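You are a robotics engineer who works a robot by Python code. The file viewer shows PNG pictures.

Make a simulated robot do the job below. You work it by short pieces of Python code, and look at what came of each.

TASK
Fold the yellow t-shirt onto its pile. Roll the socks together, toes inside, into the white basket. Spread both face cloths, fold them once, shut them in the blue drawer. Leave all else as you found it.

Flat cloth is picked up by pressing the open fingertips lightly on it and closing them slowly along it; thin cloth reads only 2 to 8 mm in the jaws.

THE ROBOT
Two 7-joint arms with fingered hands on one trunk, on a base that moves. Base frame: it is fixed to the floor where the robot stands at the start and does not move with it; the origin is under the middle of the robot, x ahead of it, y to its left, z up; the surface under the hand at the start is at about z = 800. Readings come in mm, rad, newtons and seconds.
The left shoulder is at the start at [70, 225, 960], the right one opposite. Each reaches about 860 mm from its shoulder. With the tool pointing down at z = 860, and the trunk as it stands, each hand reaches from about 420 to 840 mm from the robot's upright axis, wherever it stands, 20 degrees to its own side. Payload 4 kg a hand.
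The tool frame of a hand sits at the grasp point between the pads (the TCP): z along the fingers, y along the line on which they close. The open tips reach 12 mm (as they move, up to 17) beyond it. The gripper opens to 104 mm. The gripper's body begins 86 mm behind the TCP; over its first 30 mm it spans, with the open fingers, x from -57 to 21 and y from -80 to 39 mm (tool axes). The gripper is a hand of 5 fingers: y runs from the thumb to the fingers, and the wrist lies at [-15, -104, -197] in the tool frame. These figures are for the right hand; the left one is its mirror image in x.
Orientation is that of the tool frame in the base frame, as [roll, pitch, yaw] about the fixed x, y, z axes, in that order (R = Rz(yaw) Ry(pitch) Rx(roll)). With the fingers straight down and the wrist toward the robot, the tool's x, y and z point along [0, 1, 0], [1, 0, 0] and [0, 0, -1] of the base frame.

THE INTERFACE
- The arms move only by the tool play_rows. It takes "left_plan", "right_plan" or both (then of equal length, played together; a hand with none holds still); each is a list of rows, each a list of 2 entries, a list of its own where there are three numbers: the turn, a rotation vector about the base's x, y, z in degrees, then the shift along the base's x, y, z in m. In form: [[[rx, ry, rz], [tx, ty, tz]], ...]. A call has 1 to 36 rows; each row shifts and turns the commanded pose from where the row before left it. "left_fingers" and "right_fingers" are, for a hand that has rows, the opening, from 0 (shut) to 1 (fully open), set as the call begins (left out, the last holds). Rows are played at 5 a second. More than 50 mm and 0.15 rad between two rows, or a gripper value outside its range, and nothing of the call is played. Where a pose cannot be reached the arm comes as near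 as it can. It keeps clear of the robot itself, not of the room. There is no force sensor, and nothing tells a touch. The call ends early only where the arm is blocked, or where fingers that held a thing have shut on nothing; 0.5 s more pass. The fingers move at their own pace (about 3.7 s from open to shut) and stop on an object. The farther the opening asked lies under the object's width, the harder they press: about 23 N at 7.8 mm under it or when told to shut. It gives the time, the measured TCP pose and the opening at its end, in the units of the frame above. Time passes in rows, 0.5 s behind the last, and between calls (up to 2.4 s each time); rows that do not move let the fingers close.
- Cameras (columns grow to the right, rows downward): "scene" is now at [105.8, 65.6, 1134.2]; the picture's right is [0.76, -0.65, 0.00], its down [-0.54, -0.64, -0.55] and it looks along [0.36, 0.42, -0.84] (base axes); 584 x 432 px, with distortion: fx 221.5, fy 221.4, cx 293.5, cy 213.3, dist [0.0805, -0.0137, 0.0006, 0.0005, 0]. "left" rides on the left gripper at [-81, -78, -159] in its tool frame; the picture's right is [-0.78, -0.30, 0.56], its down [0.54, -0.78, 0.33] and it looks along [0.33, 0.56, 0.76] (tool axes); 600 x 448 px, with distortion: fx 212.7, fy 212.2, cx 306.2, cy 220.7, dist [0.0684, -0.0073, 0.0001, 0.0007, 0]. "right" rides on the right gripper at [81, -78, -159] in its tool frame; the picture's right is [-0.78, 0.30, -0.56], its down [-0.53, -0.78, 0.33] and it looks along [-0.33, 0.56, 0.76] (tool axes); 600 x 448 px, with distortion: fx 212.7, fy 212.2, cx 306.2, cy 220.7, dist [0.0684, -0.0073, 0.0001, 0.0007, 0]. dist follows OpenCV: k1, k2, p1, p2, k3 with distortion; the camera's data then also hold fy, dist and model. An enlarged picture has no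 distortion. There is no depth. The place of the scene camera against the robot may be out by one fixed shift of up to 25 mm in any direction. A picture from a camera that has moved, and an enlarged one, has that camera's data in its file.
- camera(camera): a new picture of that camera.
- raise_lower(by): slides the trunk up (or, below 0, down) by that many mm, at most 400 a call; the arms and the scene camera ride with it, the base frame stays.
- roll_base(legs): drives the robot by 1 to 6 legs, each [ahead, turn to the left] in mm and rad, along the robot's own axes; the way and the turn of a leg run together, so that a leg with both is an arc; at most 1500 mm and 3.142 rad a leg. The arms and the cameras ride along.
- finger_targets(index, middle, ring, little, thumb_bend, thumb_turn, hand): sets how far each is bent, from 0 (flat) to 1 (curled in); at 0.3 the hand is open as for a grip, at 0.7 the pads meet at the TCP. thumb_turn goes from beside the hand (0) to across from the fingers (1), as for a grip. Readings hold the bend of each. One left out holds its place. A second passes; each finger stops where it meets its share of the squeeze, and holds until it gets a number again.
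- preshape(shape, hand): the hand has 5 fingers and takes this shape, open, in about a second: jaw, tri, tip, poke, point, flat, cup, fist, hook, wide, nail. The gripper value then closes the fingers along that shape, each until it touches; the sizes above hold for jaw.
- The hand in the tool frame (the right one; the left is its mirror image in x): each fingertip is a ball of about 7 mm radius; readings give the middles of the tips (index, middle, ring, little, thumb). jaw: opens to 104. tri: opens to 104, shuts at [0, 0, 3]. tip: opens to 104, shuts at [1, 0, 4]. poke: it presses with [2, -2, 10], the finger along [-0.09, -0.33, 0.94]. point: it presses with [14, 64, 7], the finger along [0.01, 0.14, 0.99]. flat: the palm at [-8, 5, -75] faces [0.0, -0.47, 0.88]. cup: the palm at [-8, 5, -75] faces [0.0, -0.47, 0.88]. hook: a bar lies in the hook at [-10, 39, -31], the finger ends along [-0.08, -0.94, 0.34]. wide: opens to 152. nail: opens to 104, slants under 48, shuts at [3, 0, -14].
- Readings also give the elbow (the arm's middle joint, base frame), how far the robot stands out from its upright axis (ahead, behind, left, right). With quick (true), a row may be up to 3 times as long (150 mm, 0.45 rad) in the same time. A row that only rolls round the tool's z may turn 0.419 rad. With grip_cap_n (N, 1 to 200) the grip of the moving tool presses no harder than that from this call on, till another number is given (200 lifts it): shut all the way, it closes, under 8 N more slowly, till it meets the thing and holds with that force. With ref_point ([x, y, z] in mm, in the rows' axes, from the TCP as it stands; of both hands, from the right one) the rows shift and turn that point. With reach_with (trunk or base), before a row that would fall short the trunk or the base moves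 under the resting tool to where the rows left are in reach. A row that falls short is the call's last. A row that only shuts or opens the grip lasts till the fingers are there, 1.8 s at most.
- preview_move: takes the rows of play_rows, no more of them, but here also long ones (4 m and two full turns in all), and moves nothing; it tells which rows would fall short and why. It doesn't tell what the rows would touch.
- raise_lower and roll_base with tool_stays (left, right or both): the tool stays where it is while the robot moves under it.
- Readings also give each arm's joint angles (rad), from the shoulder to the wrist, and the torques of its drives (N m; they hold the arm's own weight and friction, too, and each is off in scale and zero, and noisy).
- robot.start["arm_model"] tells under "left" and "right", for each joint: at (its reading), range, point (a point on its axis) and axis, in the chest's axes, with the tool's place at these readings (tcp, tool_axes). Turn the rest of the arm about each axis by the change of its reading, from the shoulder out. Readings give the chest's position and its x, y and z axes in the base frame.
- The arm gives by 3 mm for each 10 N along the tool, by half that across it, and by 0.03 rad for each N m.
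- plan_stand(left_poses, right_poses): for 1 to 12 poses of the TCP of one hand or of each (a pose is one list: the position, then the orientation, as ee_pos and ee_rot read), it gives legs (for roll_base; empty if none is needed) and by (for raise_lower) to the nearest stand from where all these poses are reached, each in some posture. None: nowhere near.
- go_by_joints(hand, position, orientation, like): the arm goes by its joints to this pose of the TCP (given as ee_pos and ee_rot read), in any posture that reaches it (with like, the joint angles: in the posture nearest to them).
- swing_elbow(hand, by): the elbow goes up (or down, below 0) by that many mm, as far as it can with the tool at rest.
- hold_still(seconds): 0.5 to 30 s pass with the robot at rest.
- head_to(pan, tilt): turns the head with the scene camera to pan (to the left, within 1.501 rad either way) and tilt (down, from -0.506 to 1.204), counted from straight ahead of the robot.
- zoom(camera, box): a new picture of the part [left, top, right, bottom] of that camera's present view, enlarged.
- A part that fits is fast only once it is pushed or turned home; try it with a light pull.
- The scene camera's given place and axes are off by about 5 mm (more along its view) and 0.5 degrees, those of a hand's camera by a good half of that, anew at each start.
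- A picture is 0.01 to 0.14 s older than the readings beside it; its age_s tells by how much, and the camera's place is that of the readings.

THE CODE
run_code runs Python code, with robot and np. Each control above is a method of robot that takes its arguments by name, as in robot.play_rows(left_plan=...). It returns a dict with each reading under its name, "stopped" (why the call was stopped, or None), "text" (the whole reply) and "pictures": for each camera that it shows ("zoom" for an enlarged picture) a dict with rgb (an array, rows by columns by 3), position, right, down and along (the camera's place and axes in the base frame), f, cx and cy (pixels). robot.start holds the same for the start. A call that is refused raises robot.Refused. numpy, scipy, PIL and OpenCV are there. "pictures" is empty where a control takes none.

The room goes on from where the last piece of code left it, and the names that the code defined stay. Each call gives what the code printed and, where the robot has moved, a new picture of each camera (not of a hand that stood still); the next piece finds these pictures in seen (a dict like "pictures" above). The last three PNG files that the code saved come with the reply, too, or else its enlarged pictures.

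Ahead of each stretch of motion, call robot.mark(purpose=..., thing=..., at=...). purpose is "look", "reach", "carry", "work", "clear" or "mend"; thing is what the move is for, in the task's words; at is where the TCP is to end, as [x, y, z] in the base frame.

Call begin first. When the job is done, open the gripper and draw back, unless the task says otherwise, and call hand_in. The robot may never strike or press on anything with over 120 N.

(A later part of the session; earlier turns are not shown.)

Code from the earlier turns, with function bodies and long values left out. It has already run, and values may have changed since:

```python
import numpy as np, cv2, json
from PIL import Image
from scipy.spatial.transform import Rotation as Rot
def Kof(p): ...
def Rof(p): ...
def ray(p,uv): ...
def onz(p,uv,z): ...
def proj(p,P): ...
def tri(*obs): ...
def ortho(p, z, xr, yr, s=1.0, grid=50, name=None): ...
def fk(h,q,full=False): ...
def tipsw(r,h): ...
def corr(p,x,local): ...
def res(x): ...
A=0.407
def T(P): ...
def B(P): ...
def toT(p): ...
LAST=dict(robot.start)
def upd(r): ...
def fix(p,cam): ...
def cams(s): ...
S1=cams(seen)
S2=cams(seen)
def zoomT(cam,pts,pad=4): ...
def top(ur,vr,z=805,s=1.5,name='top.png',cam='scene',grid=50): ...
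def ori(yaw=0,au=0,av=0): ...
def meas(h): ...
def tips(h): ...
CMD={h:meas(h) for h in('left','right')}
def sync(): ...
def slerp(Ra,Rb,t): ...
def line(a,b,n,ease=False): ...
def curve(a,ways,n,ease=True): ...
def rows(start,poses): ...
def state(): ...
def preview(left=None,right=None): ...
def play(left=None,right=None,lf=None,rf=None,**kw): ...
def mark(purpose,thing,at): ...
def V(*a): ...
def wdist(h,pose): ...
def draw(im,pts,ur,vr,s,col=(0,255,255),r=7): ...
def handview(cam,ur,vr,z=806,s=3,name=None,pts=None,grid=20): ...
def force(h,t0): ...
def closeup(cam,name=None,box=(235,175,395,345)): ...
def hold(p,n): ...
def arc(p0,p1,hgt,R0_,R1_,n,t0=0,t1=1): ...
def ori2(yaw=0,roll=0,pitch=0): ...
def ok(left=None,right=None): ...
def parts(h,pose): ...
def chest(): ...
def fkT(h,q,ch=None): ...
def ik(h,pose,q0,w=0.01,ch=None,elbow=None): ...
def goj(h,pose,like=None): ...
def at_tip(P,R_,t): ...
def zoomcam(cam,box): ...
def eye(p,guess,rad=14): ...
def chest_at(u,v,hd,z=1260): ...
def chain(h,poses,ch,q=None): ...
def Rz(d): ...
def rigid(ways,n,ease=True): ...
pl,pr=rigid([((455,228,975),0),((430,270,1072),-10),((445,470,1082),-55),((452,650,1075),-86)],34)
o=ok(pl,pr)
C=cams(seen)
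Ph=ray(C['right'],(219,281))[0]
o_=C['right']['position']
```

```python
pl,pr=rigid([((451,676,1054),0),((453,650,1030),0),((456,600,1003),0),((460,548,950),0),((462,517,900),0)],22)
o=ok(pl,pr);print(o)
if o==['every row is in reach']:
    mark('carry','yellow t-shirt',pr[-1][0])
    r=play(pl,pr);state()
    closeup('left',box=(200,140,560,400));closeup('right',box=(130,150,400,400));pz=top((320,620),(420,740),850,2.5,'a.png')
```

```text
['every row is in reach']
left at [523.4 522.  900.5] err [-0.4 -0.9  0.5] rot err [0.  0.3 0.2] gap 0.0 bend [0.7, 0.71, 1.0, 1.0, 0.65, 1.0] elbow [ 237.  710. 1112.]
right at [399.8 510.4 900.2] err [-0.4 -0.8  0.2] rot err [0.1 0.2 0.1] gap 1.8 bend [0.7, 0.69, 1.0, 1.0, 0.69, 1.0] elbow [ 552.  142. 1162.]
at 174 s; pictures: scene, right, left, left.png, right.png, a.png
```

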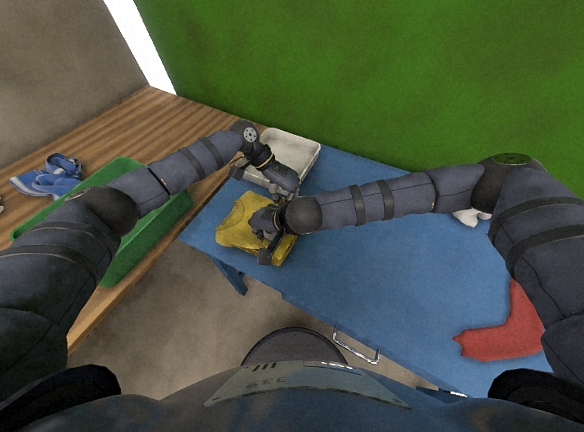

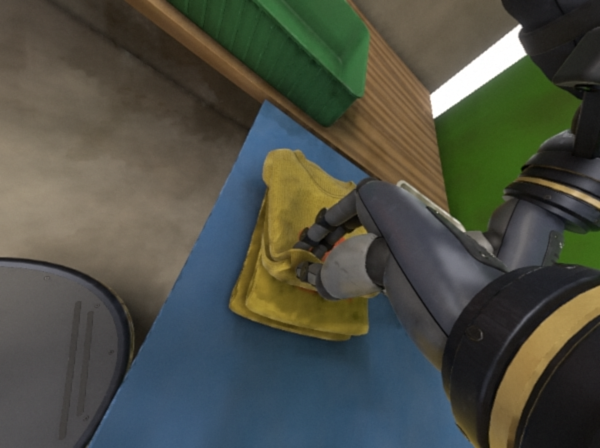

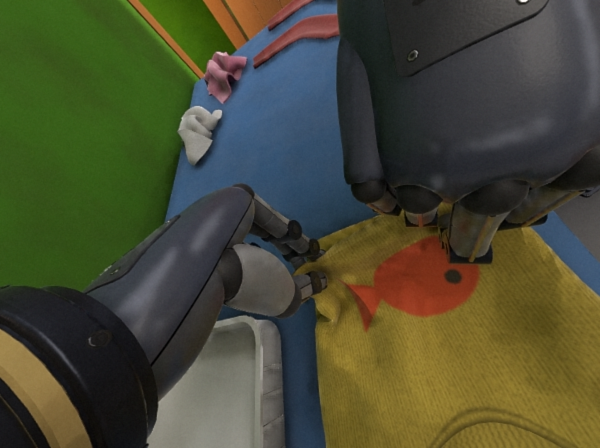

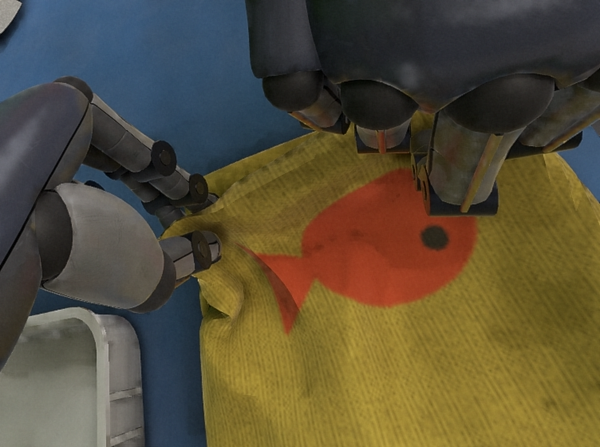

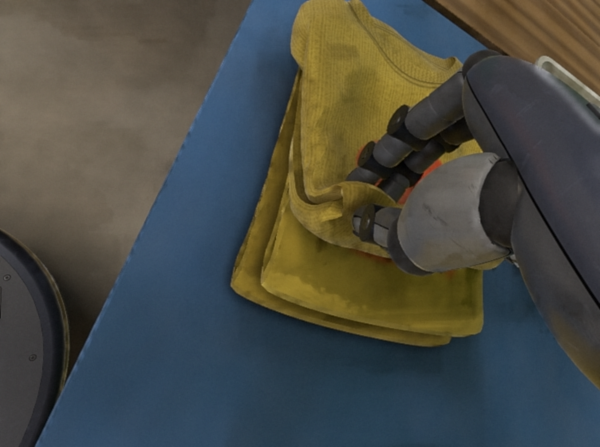

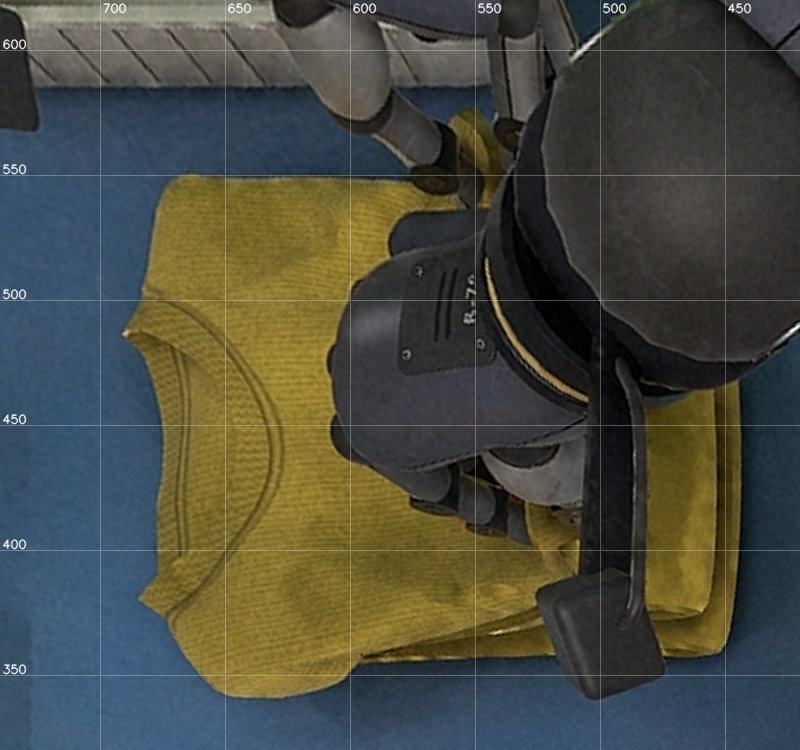

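```python
pl,pr=rigid([((464,499,876),0),((464,493,860),0)],6)
r=play(pl,pr);state()
eL,eR=CMD['left'],CMD['right']
xL=(eL[0]+V(30,10,75),eL[1]);xR=(eR[0]+V(0,-75,70),eR[1])
pl=line(eL,(eL[0]+V(0,-8,1),eL[1]),6)+curve((eL[0]+V(0,-8,1),eL[1]),[(eL[0]+V(3,-8,35),eL[1]),xL],8)
pr=line(eR,(eR[0]+V(0,-8,1),eR[1]),6)+curve((eR[0]+V(0,-8,1),eR[1]),[(eR[0]+V(0,-12,35),eR[1]),xR],8)
mark('clear','yellow t-shirt',xR[0])
r=play(pl,pr,lf=.36,rf=.36);state()
pz=top((320,620),(420,740),855,2.5,'a.png');closeup('right',box=(130,100,400,370));closeup('left',box=(230,170,560,440));
```

```text
left at [525.3 498.6 862.7] err [-0.5 -0.2  2.7] rot err [0.  0.2 0.2] gap 0.0 bend [0.7, 0.71, 1.0, 1.0, 0.65, 1.0] elbow [ 243.  691. 1093.]
right at [401.7 487.6 862.5] err [-0.5  0.4  2.5] rot err [ 0.4 -0.1  0.1] gap 1.9 bend [0.7, 0.69, 1.0, 1.0, 0.69, 1.0] elbow [ 547.  117. 1137.]
left at [555.  508.6 935.5] err [-0.8 -0.3  0.5] rot err [-0.   0.2  0.1] gap 40.0 bend [0.56, 0.56, 0.95, 0.96, 0.54, 1.0] elbow [ 267.  693. 1130.]
right at [401.6 412.8 930.8] err [-0.6  0.7  0.8] rot err [0.1 0.2 0.1] gap 38.7 bend [0.56, 0.56, 0.95, 0.96, 0.55, 1.0] elbow [ 561.   47. 1186.]
at 179 s; pictures: scene, right, left, a.png, right.png, left.png
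```

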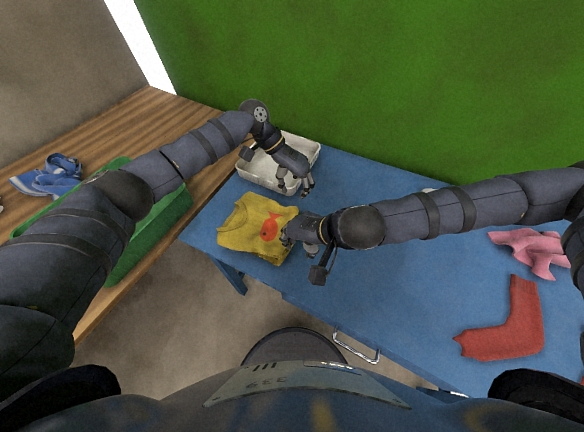

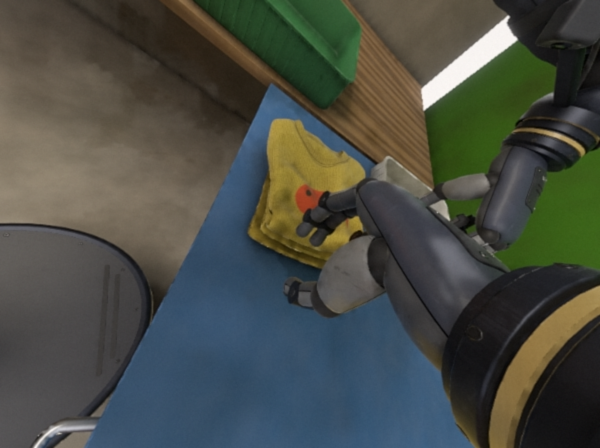

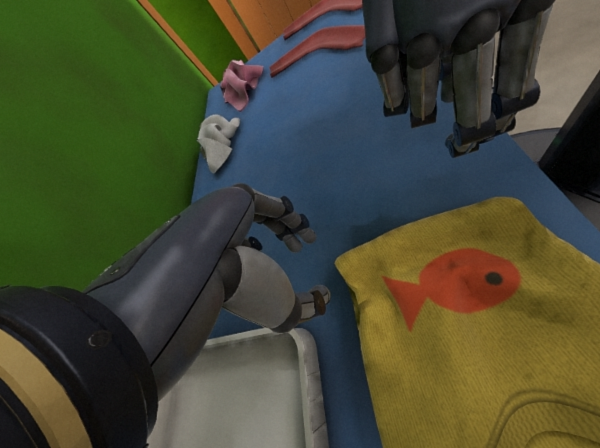

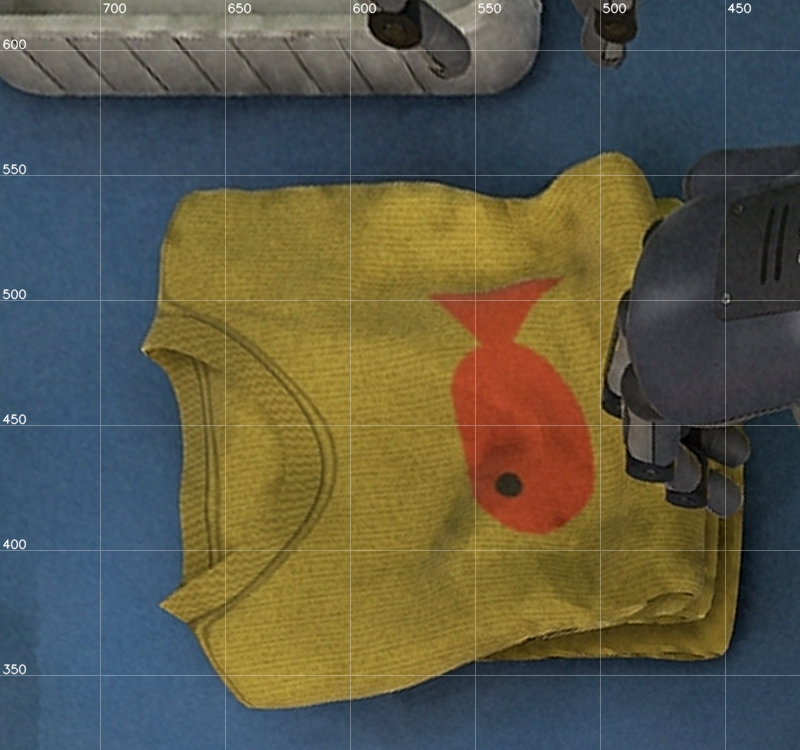

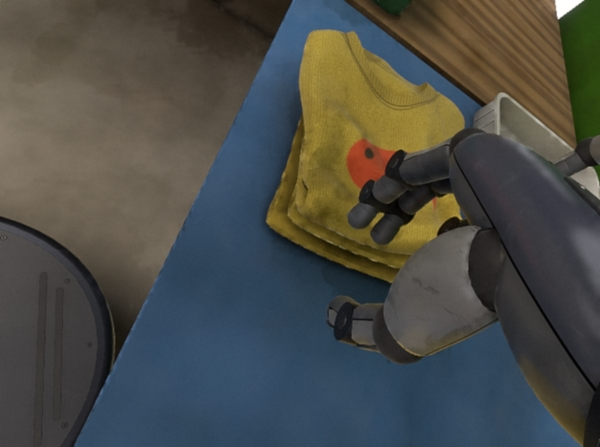

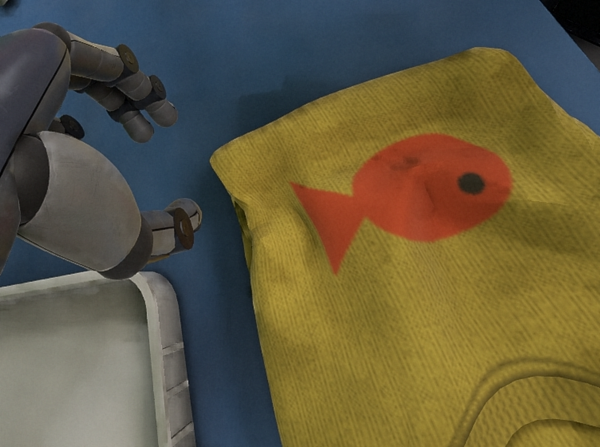

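```python
pS=zoomT('scene',[V(330,450,800),V(570,700,870),V(330,700,800),V(570,450,870)]);Image.fromarray(pS['rgb']).save('a.png')
pR=zoomcam('right',(235,105,375,245));Image.fromarray(pR['rgb']).save('b.png')
pL=zoomcam('left',(320,180,600,448));Image.fromarray(pL['rgb']).save('c.png')
g=V(426,537,855);print('eye',tri((pS,eye(pS,g,22)),(pR,eye(pR,g,22)),(pL,eye(pL,g,30))))
C=cams(seen);print('far corner',tri((C['left'],(336,262)),(C['scene'],(297,207))))
```

```text
eye (array([422.2, 536. , 866.6]), [3.3, 1.8, 2.3])
far corner (array([552.1, 490.1, 862. ]), [0.8, 0.8])
at 179 s; pictures: a.png, b.png, c.png
```

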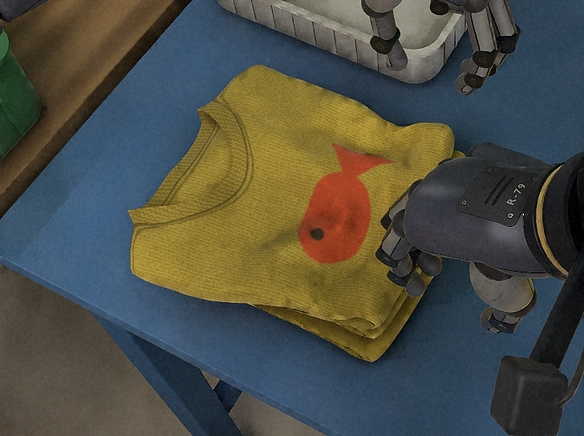

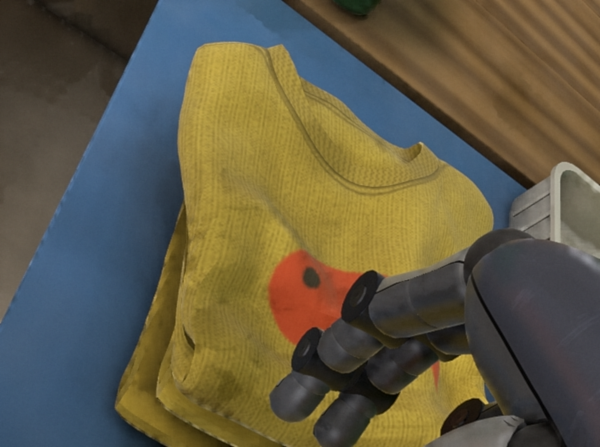

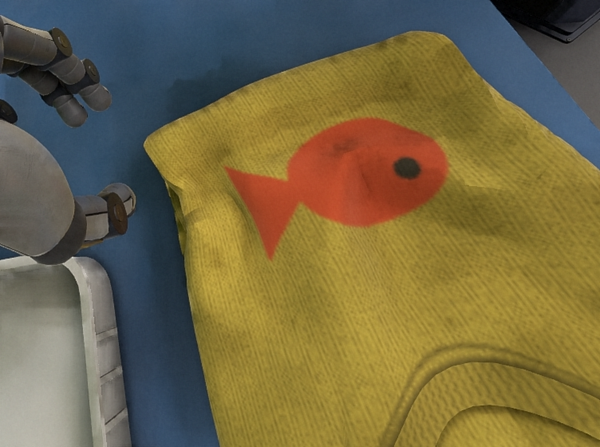

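```python
O=ori(92)
a=(V(312,612,850),O);b=(V(347,612,850),O);c=(V(325,590,905),O)
pr=curve(CMD['right'],[(V(325,570,905),ori(88)),(V(308,610,865),O),a],13)+line(a,b,6,True)+curve(b,[(V(325,610,858),O),c],6)
pl=line(CMD['left'],(V(600,520,985),ori(-60)),10,True);pl+=hold(pl[-1],len(pr)-10)
o=ok(pl,pr);print(o)
if o==['every row is in reach']:
    mark('work','yellow t-shirt',b[0])
    r=play(pl,pr);state()
    pz=top((320,620),(420,740),855,2.5,'a.png');closeup('right',box=(170,100,450,370))
```

```text
['every row is in reach']
left at [599.6 519.6 985.5] err [-0.4 -0.4  0.5] rot err [-0.  -0.   0.2] gap 40.0 bend [0.56, 0.56, 0.95, 0.96, 0.54, 1.0] elbow [ 264.  707. 1151.]
right at [324.  590.  905.5] err [-1.   0.   0.5] rot err [0.2 0.  0.1] gap 38.7 bend [0.56, 0.56, 0.95, 0.96, 0.55, 1.0] elbow [ 512.  227. 1129.]
at 184 s; pictures: scene, right, left, a.png, right.png
```

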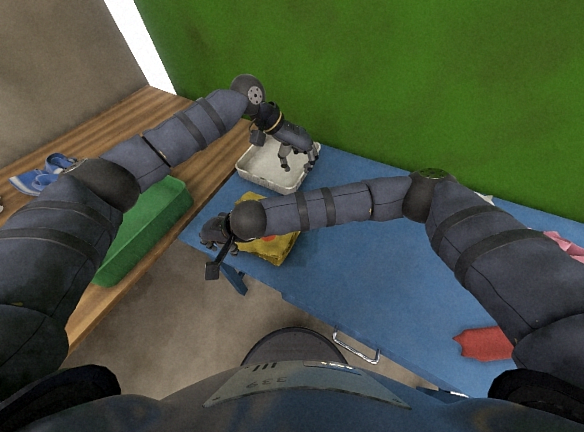

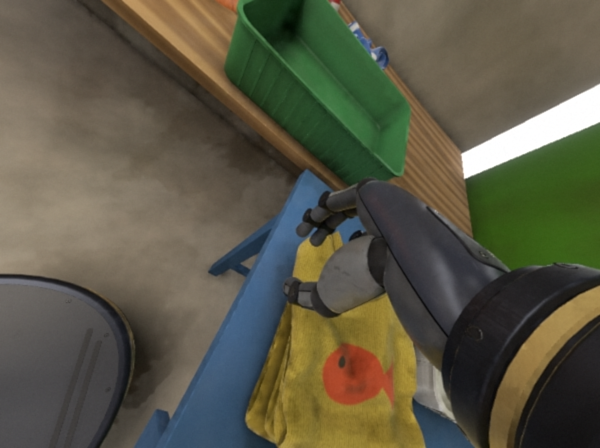

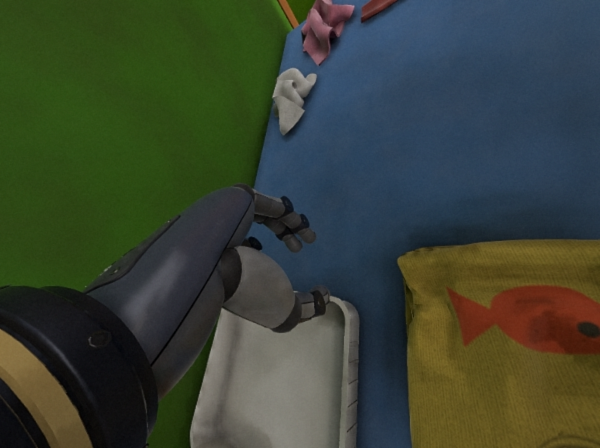

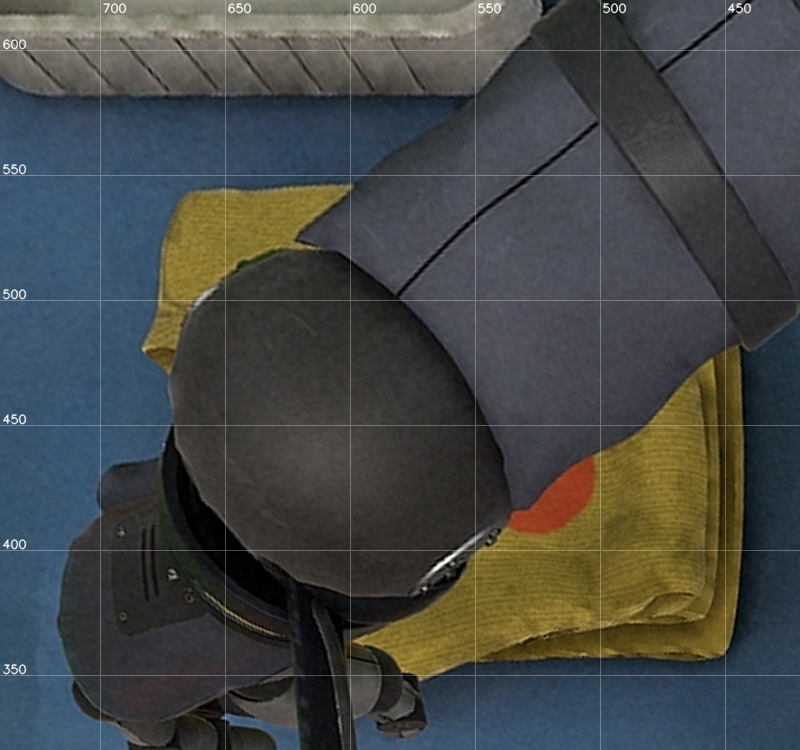

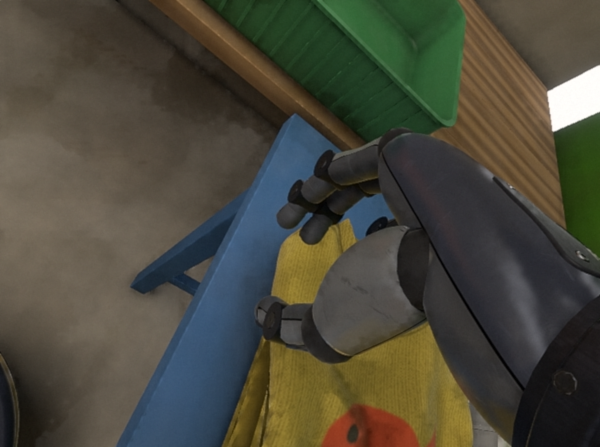

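```python
pr=line(CMD['right'],(V(350,430,960),ori(65)),7,True);pl=line(CMD['left'],(V(470,680,1000),ori(-20)),7,True)
mark('reach','socks',V(400,150,960))
print(ok(pl,pr));r=play(pl,pr)
r=upd(robot.roll_base(legs=[[0,np.radians(-46)]]));sync();state();print(T(LAST['robot x, y, heading'][:2]+[0]),np.degrees(LAST['robot x, y, heading'][2]-A))
pz=top((320,620),(420,740),855,2.5,'a.png');ps=top((310,720),(-350,50),805,2.2,'b.png')
```

```text
['every row is in reach']
left at [ 653.9  267.2 1000.4] err [0. 0. 0.] rot err [0. 0. 0.] gap 40.0 bend [0.56, 0.56, 0.95, 0.96, 0.54, 1.0] elbow [ 474.  639. 1172.]
right at [390.7 181.4 960.6] err [0. 0. 0.] rot err [0. 0. 0.] gap 38.7 bend [0.56, 0.56, 0.95, 0.96, 0.55, 1.0] elbow [ 296. -175. 1124.]
[ 80.13455864 260.67186751   0.        ] -19.82433971152648
at 189 s; pictures: scene, right, left, a.png, b.png
```

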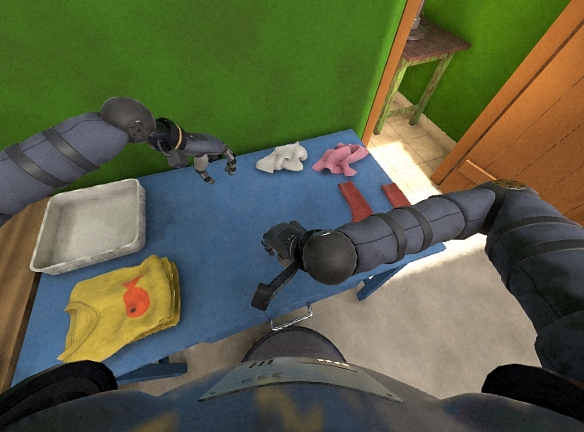

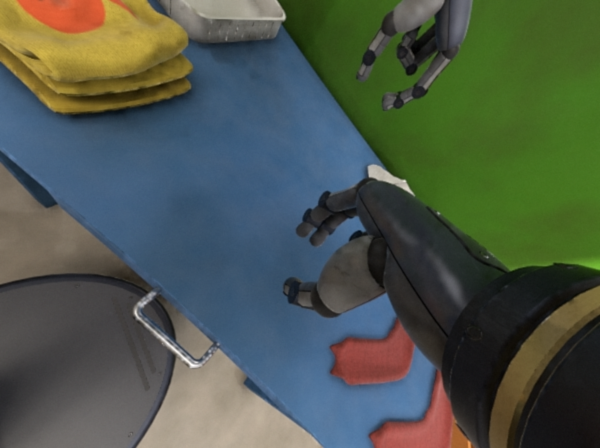

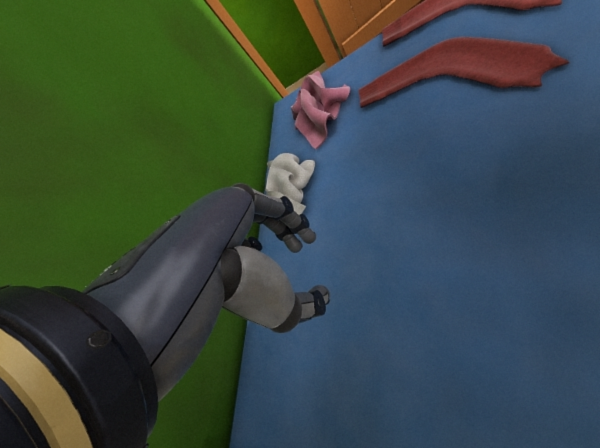

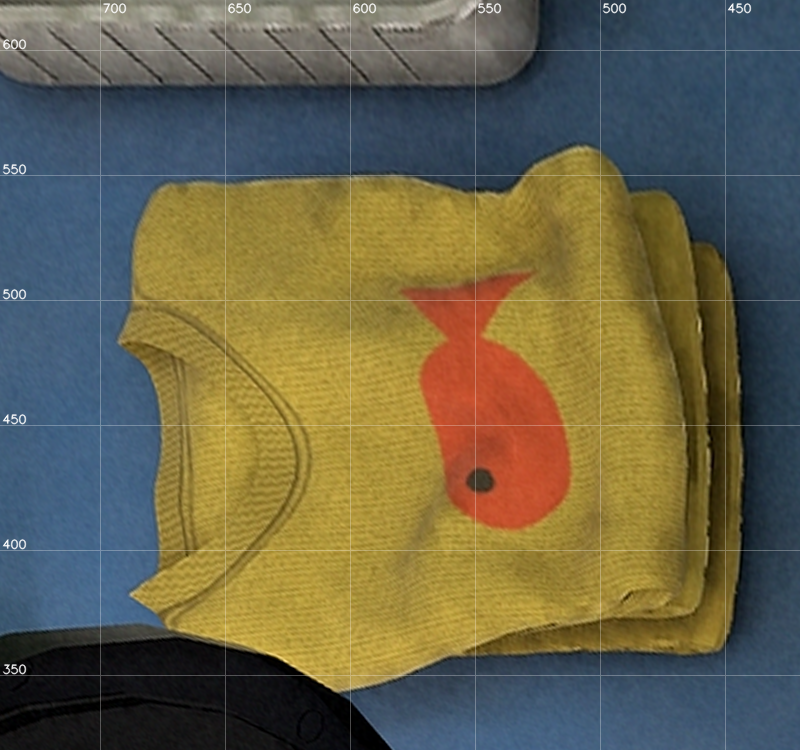

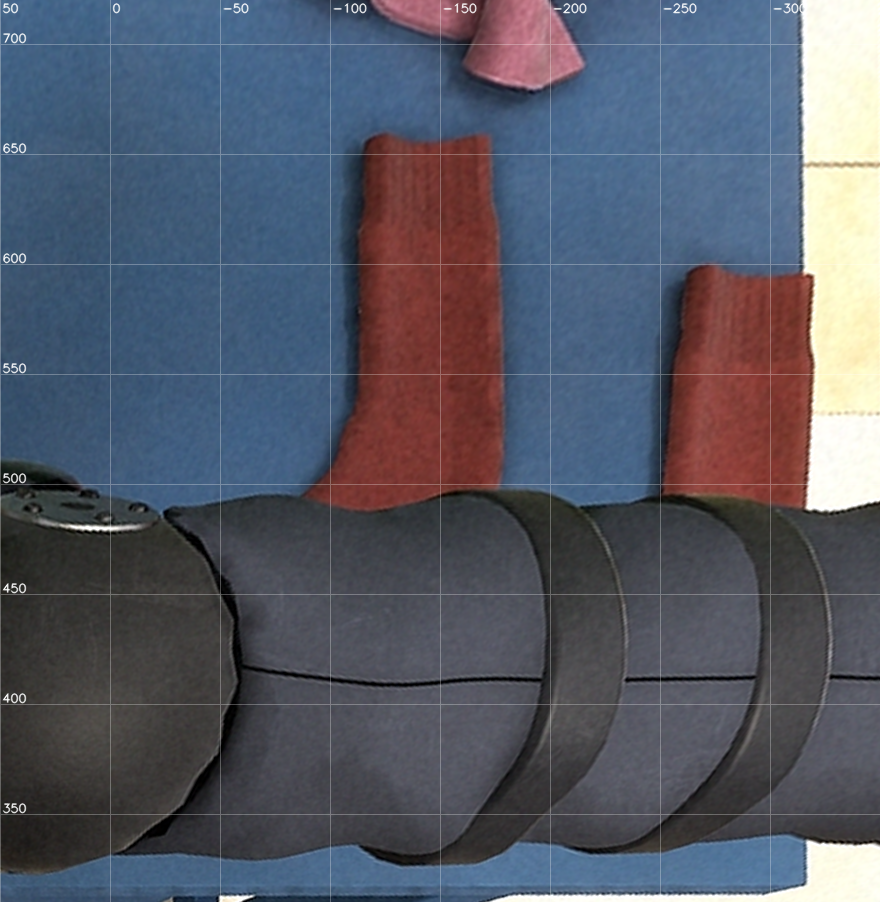

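```python
ortho(S1['right'],806,(310,720),(-350,50),2.0,name='a.png')
ortho(S2['scene'],806,(310,720),(-350,50),2.0,name='b.png')
p=zoomcam('left',(350,0,600,130));Image.fromarray(p['rgb']).save('c.png')
```

```text
at 189 s; pictures: a.png, b.png, c.png
```

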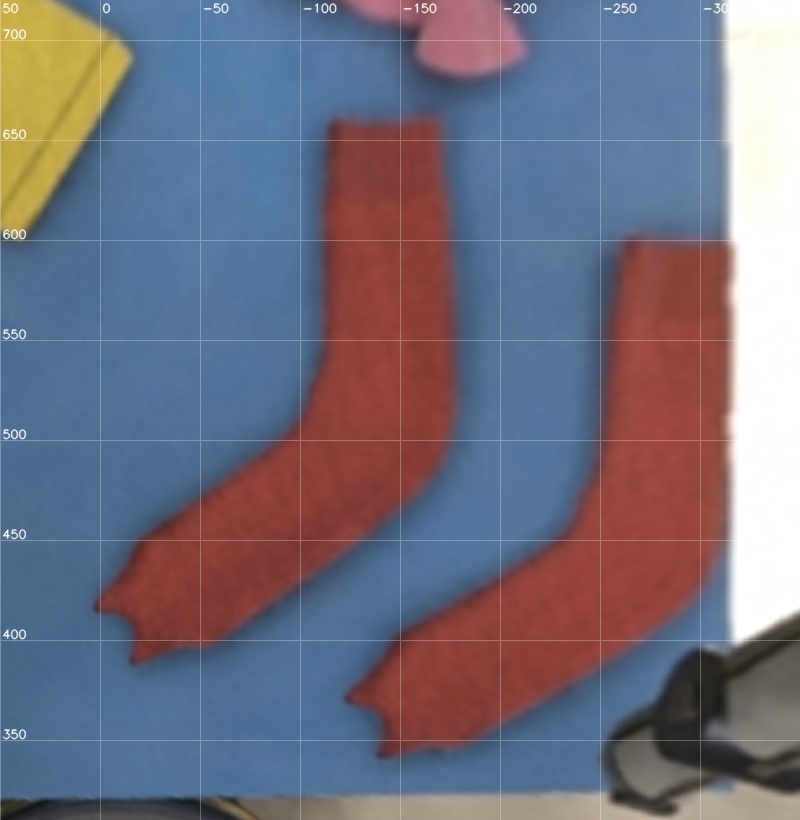

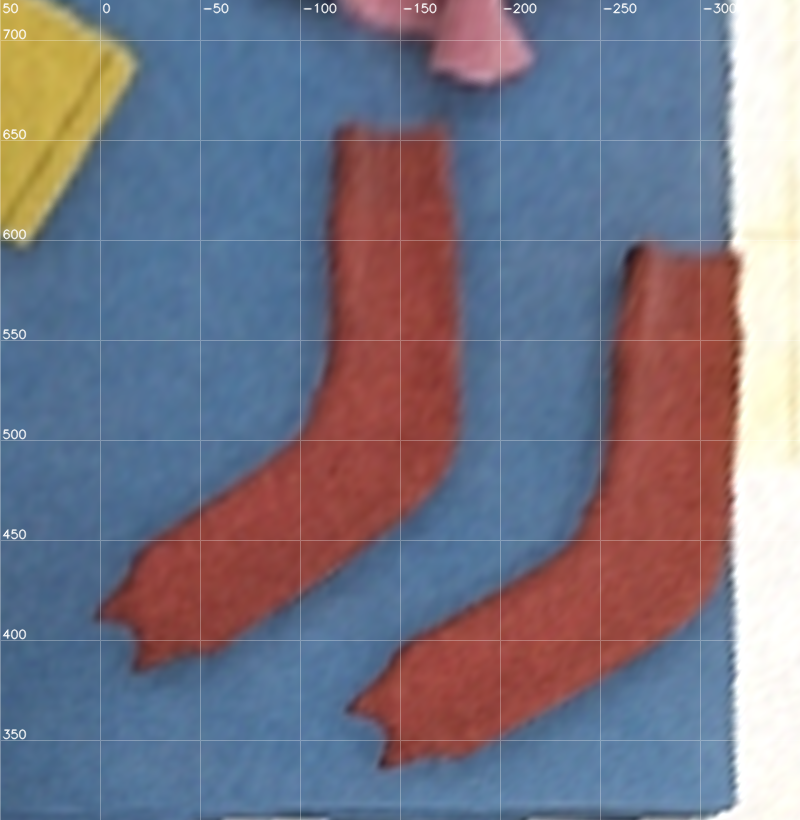

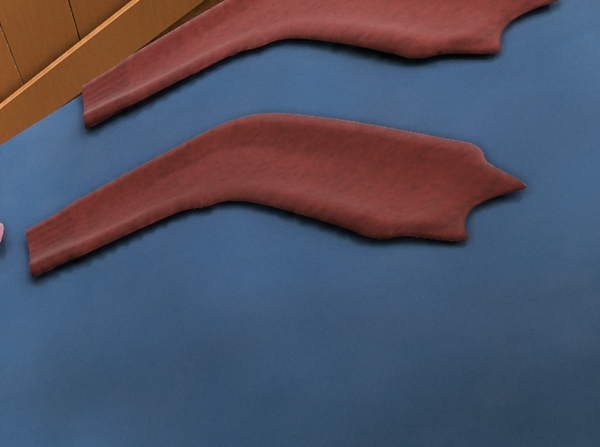

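```python
hL=(V(372,-167,845),ori(-61.5));hR=(V(567,-287,845),ori(-4))
pl=curve(CMD['left'],[(V(540,180,985),ori(-64)),(V(400,-90,900),ori(-62)),hL],24)
pr=curve(CMD['right'],[(V(450,-100,930),ori(8)),(V(550,-270,875),ori(-3)),hR],19);pr+=hold(hR,5)
o=ok(pl,pr);print(o,[int(np.linalg.norm(a[0]-b[0])) for a,b in zip(pl,pr)])
if o==['every row is in reach']:
    mark('reach','socks',hR[0])
    r=play(pl,pr,lf=.31,rf=.31);state()
    handview('right',(490,650),(-370,-210),z=805);handview('left',(300,460),(-250,-90),z=805)
```

```text
["left hand would fall short: row 23, 24 (row 23: the arm would meet the robot's body; short by 15.0 mm and 0.0 rad; no clear posture reaches the last pose from here; with "] [271, 261, 251, 242, 233, 227, 224, 223, 223, 224, 227, 231, 238, 245, 251, 255, 258, 259, 259, 249, 242, 236, 231, 228]
at 189 s; pictures: scene
```

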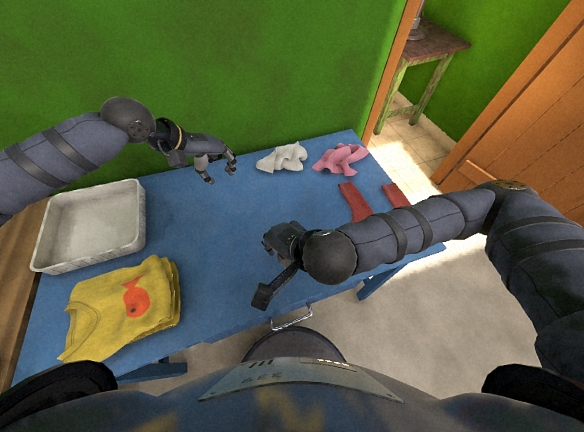

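```python
mark('reach','socks',hR[0])
r=upd(robot.roll_base(legs=[[0,np.radians(-17)]]));sync();print(T(LAST['robot x, y, heading'][:2]+[0]),np.degrees(LAST['robot x, y, heading'][2]-A))
pl=curve(CMD['left'],[(V(500,20,965),ori(-72)),(V(395,-130,885),ori(-64)),hL],20)
pr=curve(CMD['right'],[(V(450,-150,925),ori(0)),(V(552,-275,872),ori(-3)),hR],16);pr+=hold(hR,4)
o=ok(pl,pr);print(o,[int(np.linalg.norm(a[0]-b[0])) for a,b in zip(pl,pr)])
if o==['every row is in reach']:
    r=play(pl,pr,lf=.31,rf=.31);state()
    handview('right',(490,650),(-370,-210),z=805);handview('left',(300,460),(-250,-90),z=805)
```

```text
[ 76.67029109 261.72962474   0.        ] -36.38281999080728
['every row is in reach'] [264, 247, 227, 208, 189, 175, 165, 163, 165, 173, 185, 199, 213, 223, 231, 237, 233, 230, 229, 228]
left at [ 371.  -167.9  845.3] err [-1.  -0.9  0.3] rot err [ 0.1  0.2 -0.1] gap 29.5 bend [0.57, 0.57, 0.95, 0.96, 0.59, 1.0] elbow [ 455.  218. 1055.]
right at [ 566.5 -287.4  844.4] err [-0.5 -0.4 -0.6] rot err [ 0.3 -0.   0.3] gap 30.4 bend [0.57, 0.57, 0.95, 0.96, 0.58, 1.0] elbow [ 178. -217. 1140.]
at 195 s; pictures: scene, right, left, right.png, left.png
```

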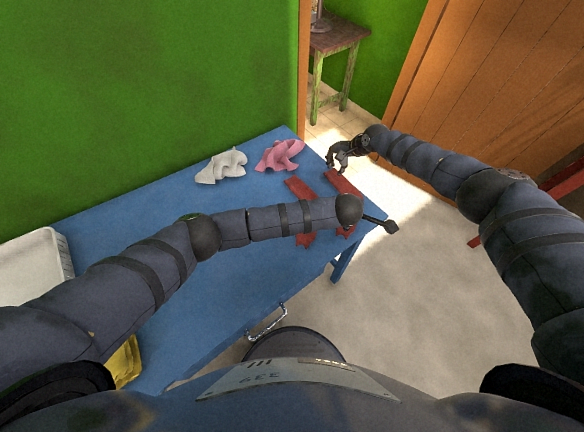

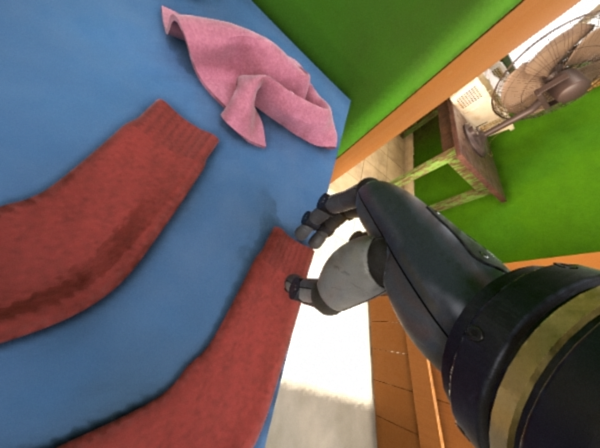

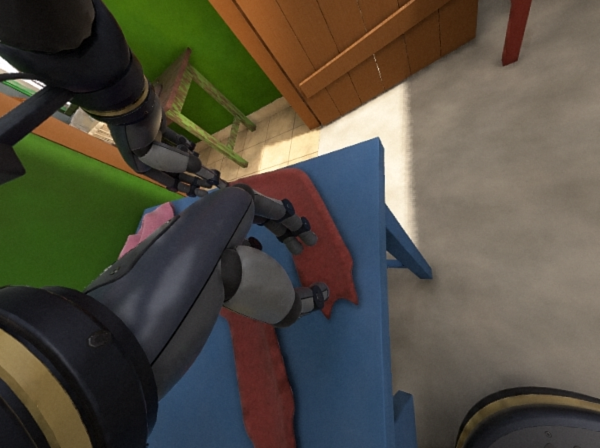

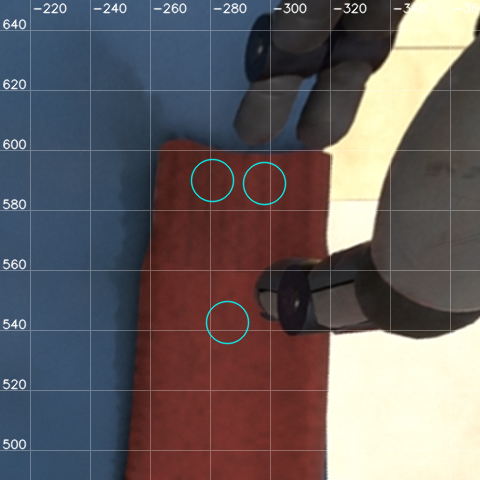

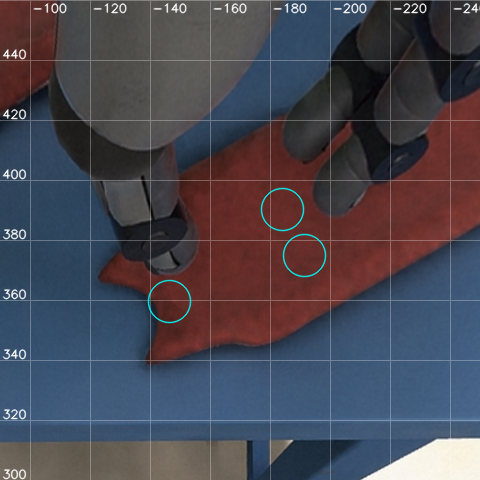

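```python
gL=(V(376,-172,812.5),ori(-61.5));gR=(V(567,-288,812.5),ori(-4))
mark('reach','socks',gR[0])
r=play(line(CMD['left'],gL,5,True),line(CMD['right'],gR,5,True));state()
print(tips('left').round(1)[[0,1,4]],tips('right').round(1)[[0,1,4]])
gL2=(gL[0]+V(6,-11,0),gL[1]);gR2=(gR[0]+V(-13,1,0),gR[1])
mark('carry','socks',V(600,-150,880))
r=play(line(gL,gL2,5)+hold(gL2,3),line(gR,gR2,5)+hold(gR2,3),lf=0,rf=0);state()
pl,pr=rigid([((472,-226,838),0),((484,-196,872),2)],6)
r=play(pl,pr);state()
closeup('left',box=(200,120,440,360));closeup('right',box=(170,160,420,410))
```

```text
left at [ 375.1 -173.   813.6] err [-0.9 -1.   1.1] rot err [ 0.   0.1 -0.2] gap 29.5 bend [0.57, 0.58, 0.95, 0.96, 0.59, 1.0] elbow [ 451.  212. 1056.]
right at [ 566.8 -288.3  813.6] err [-0.2 -0.3  1.1] rot err [ 0.2 -0.1  0.2] gap 30.4 bend [0.58, 0.58, 0.95, 0.96, 0.58, 1.0] elbow [ 189. -199. 1122.]
[[ 379.  -196.6  809.3]
 [ 394.3 -189.3  808.9]
 [ 363.9 -151.6  811.2]] [[ 590.3 -281.4  810. ]
 [ 589.1 -298.8  809.6]
 [ 542.8 -286.5  810.8]]
left at [ 381.2 -183.6  814.4] err [-0.8 -0.6  1.9] rot err [ 0.   0.1 -0.2] gap 0.0 bend [0.7, 0.7, 0.97, 0.98, 0.7, 1.0] elbow [ 447.  205. 1059.]
right at [ 553.6 -286.3  814.3] err [-0.4  0.7  1.8] rot err [ 0.2 -0.1  0.3] gap 0.0 bend [0.7, 0.7, 0.97, 0.98, 0.7, 1.0] elbow [ 171. -213. 1123.]
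left at [ 396.1 -148.1  872.7] err [-0.1 -1.1  0.7] rot err [ 0.2 -0.1  0.1] gap 0.0 bend [0.7, 0.7, 1.0, 1.0, 0.7, 1.0] elbow [ 485.  231. 1074.]
right at [ 571.6 -244.8  872.3] err [-0.2  0.2  0.3] rot err [ 0.1  0.  -0.1] gap 0.0 bend [0.7, 0.7, 1.0, 1.0, 0.7, 1.0] elbow [ 170. -230. 1157.]
at 200 s; pictures: scene, right, left, left.png, right.png
```

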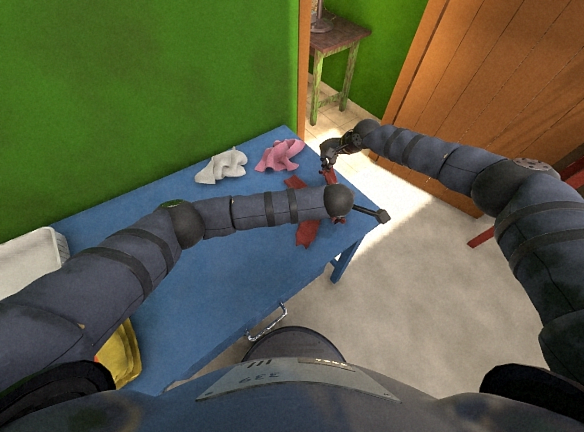

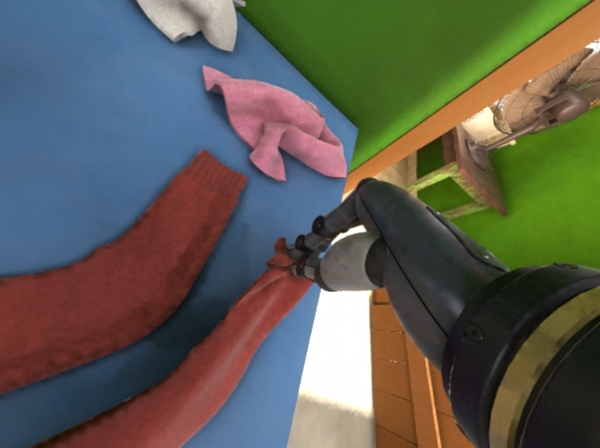

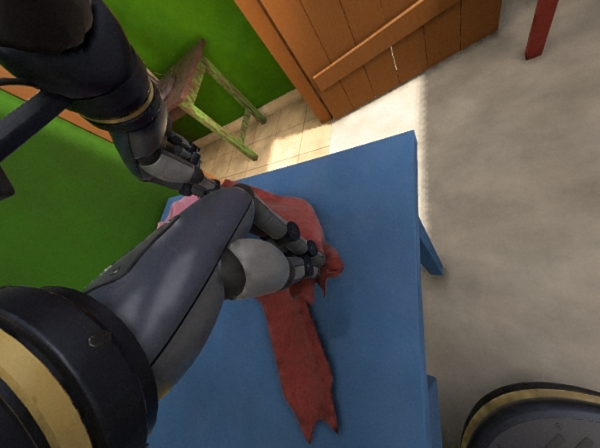

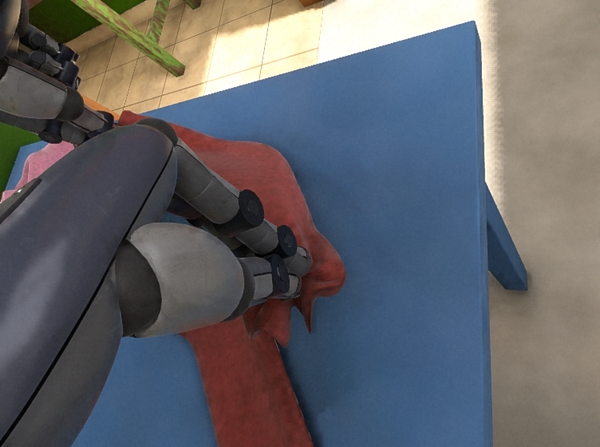

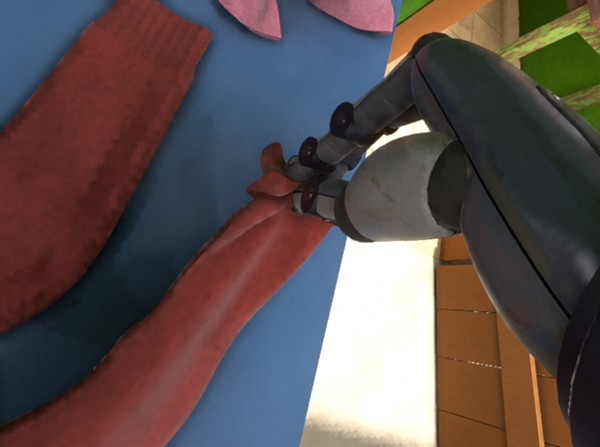

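```python
C=cams(seen)
print(onz(C['left'],[(306,443),(337,433)],806).round(1),onz(C['right'],[(204,150),(247,178)],806).round(1))
a2=np.array([[368,-123],[339,-139],[602,-263],[599,-320]],float)
a1=np.vstack([onz(C['left'],[(306,443),(337,433)],806)[:,:2],onz(C['right'],[(204,150),(247,178)],806)[:,:2]])
def fit2(a,b):
    ca,cb=a.mean(0),b.mean(0);A_,B_=a-ca,b-cb
    th=np.arctan2((A_[:,0]*B_[:,1]-A_[:,1]*B_[:,0]).sum(),(A_*B_).sum());R_=np.array([[np.cos(th),-np.sin(th)],[np.sin(th),np.cos(th)]])
    return np.degrees(th),lambda p:(np.array(p)-ca)@R_.T+cb
th,f=fit2(a2,a1);print(th,(f(a2)-a1).round(1))
M=f((gL2[0][:2]+gR2[0][:2])/2)+V(-5,8);print(M)
pl,pr=rigid([((M[0]-12,M[1]-45,884),th-2.5),((M[0]-4,M[1]-14,862),th-2),((M[0],M[1],832),th-2),((M[0],M[1],820),th-2)],13)
o=ok(pl,pr);print(o)
if o==['every row is in reach']:
    r=play(pl,pr);state()
    closeup('left',box=(200,120,440,360));closeup('right',box=(100,160,420,448))
```

```text
[[416.3   3.2 806. ]
 [386.6 -15.2 806. ]] [[ 660.5 -117.1  806. ]
 [ 660.4 -171.4  806. ]]
4.8767870199650885 [[-1.5  0.3]
 [ 0.7  0.4]
 [-0.6  1.1]
 [ 1.4 -1.8]]
[519.01279394 -91.57456747]
['every row is in reach']
left at [428.8 -47.3 820.7] err [-0.1 -0.2  0.7] rot err [0.1 0.1 0. ] gap 0.0 bend [0.7, 0.7, 1.0, 1.0, 0.7, 1.0] elbow [ 515.  328. 1051.]
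right at [ 608.9 -136.6  820.1] err [-0.3 -0.5  0.1] rot err [0.2 0.  0.1] gap 0.0 bend [0.7, 0.7, 1.0, 1.0, 0.7, 1.0] elbow [ 216. -179. 1128.]
at 203 s; pictures: scene, right, left, left.png, right.png
```

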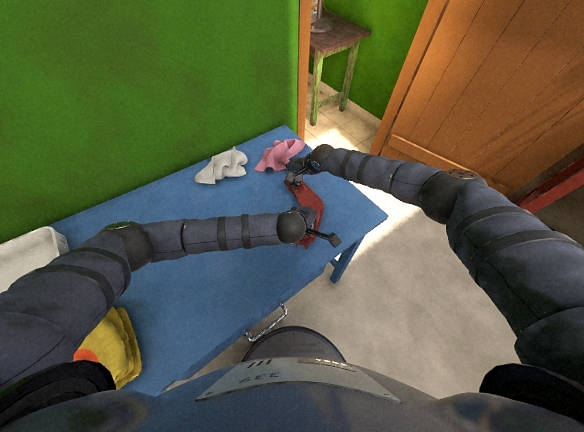

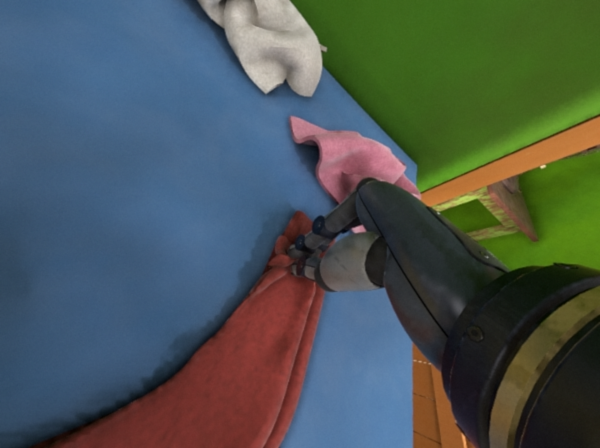

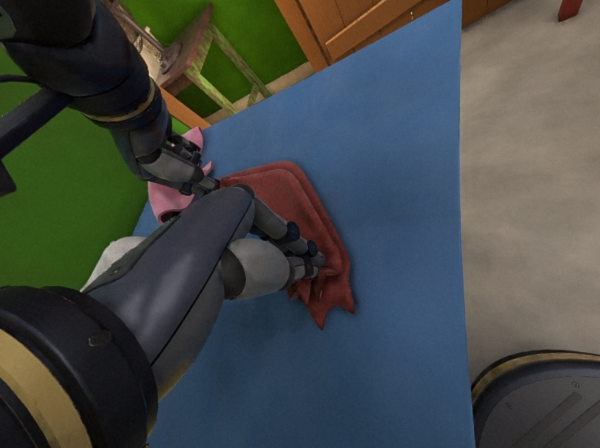

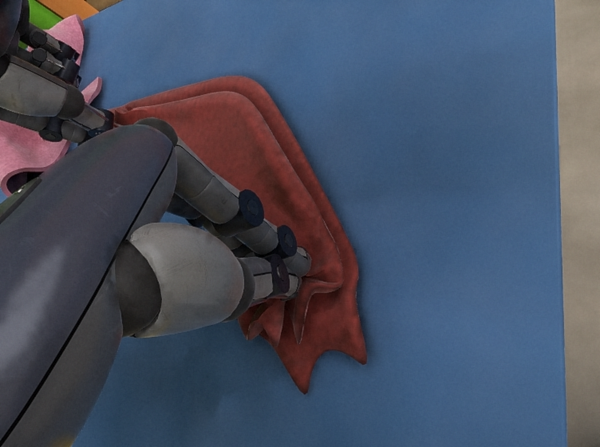

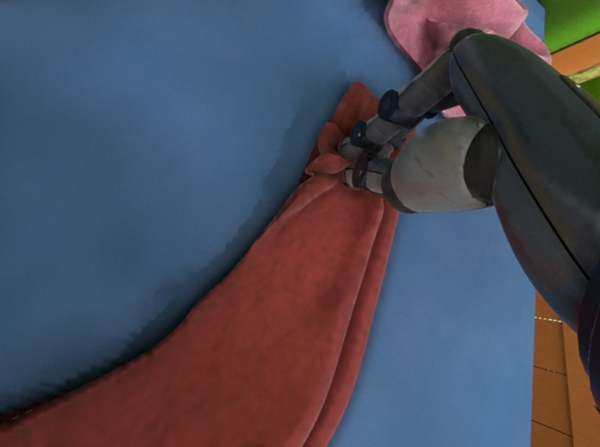

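```python
eL,eR=CMD['left'],CMD['right']
a=(eL[0]+V(-7,12,3),eL[1]);b=(eR[0]+V(14,0,3),eR[1])
mark('clear','socks',V(590,-150,900))
pl=line(eL,a,6)+curve(a,[(a[0]+V(0,8,35),a[1]),(V(440,110,910),ori(-55))],9)
pr=line(eR,b,6)+curve(b,[(b[0]+V(0,0,35),b[1]),(V(580,-170,905),ori(0))],9)
r=play(pl,pr,lf=.33,rf=.33);state()
ps=top((330,720),(-260,90),810,2.2,'a.png');closeup('left',box=(200,60,440,300));closeup('right',box=(100,120,420,448));
```

```text
left at [440.1 109.3 911. ] err [ 0.1 -0.7  1. ] rot err [-0.  -0.  -0.2] gap 36.4 bend [0.57, 0.56, 0.95, 0.96, 0.55, 1.0] elbow [ 550.  472. 1104.]
right at [ 579.3 -170.4  905.1] err [-0.7 -0.4  0.1] rot err [-0.  -0.1 -0. ] gap 35.7 bend [0.57, 0.56, 0.95, 0.96, 0.55, 1.0] elbow [ 177. -232. 1175.]
at 207 s; pictures: scene, right, left, a.png, left.png, right.png
```

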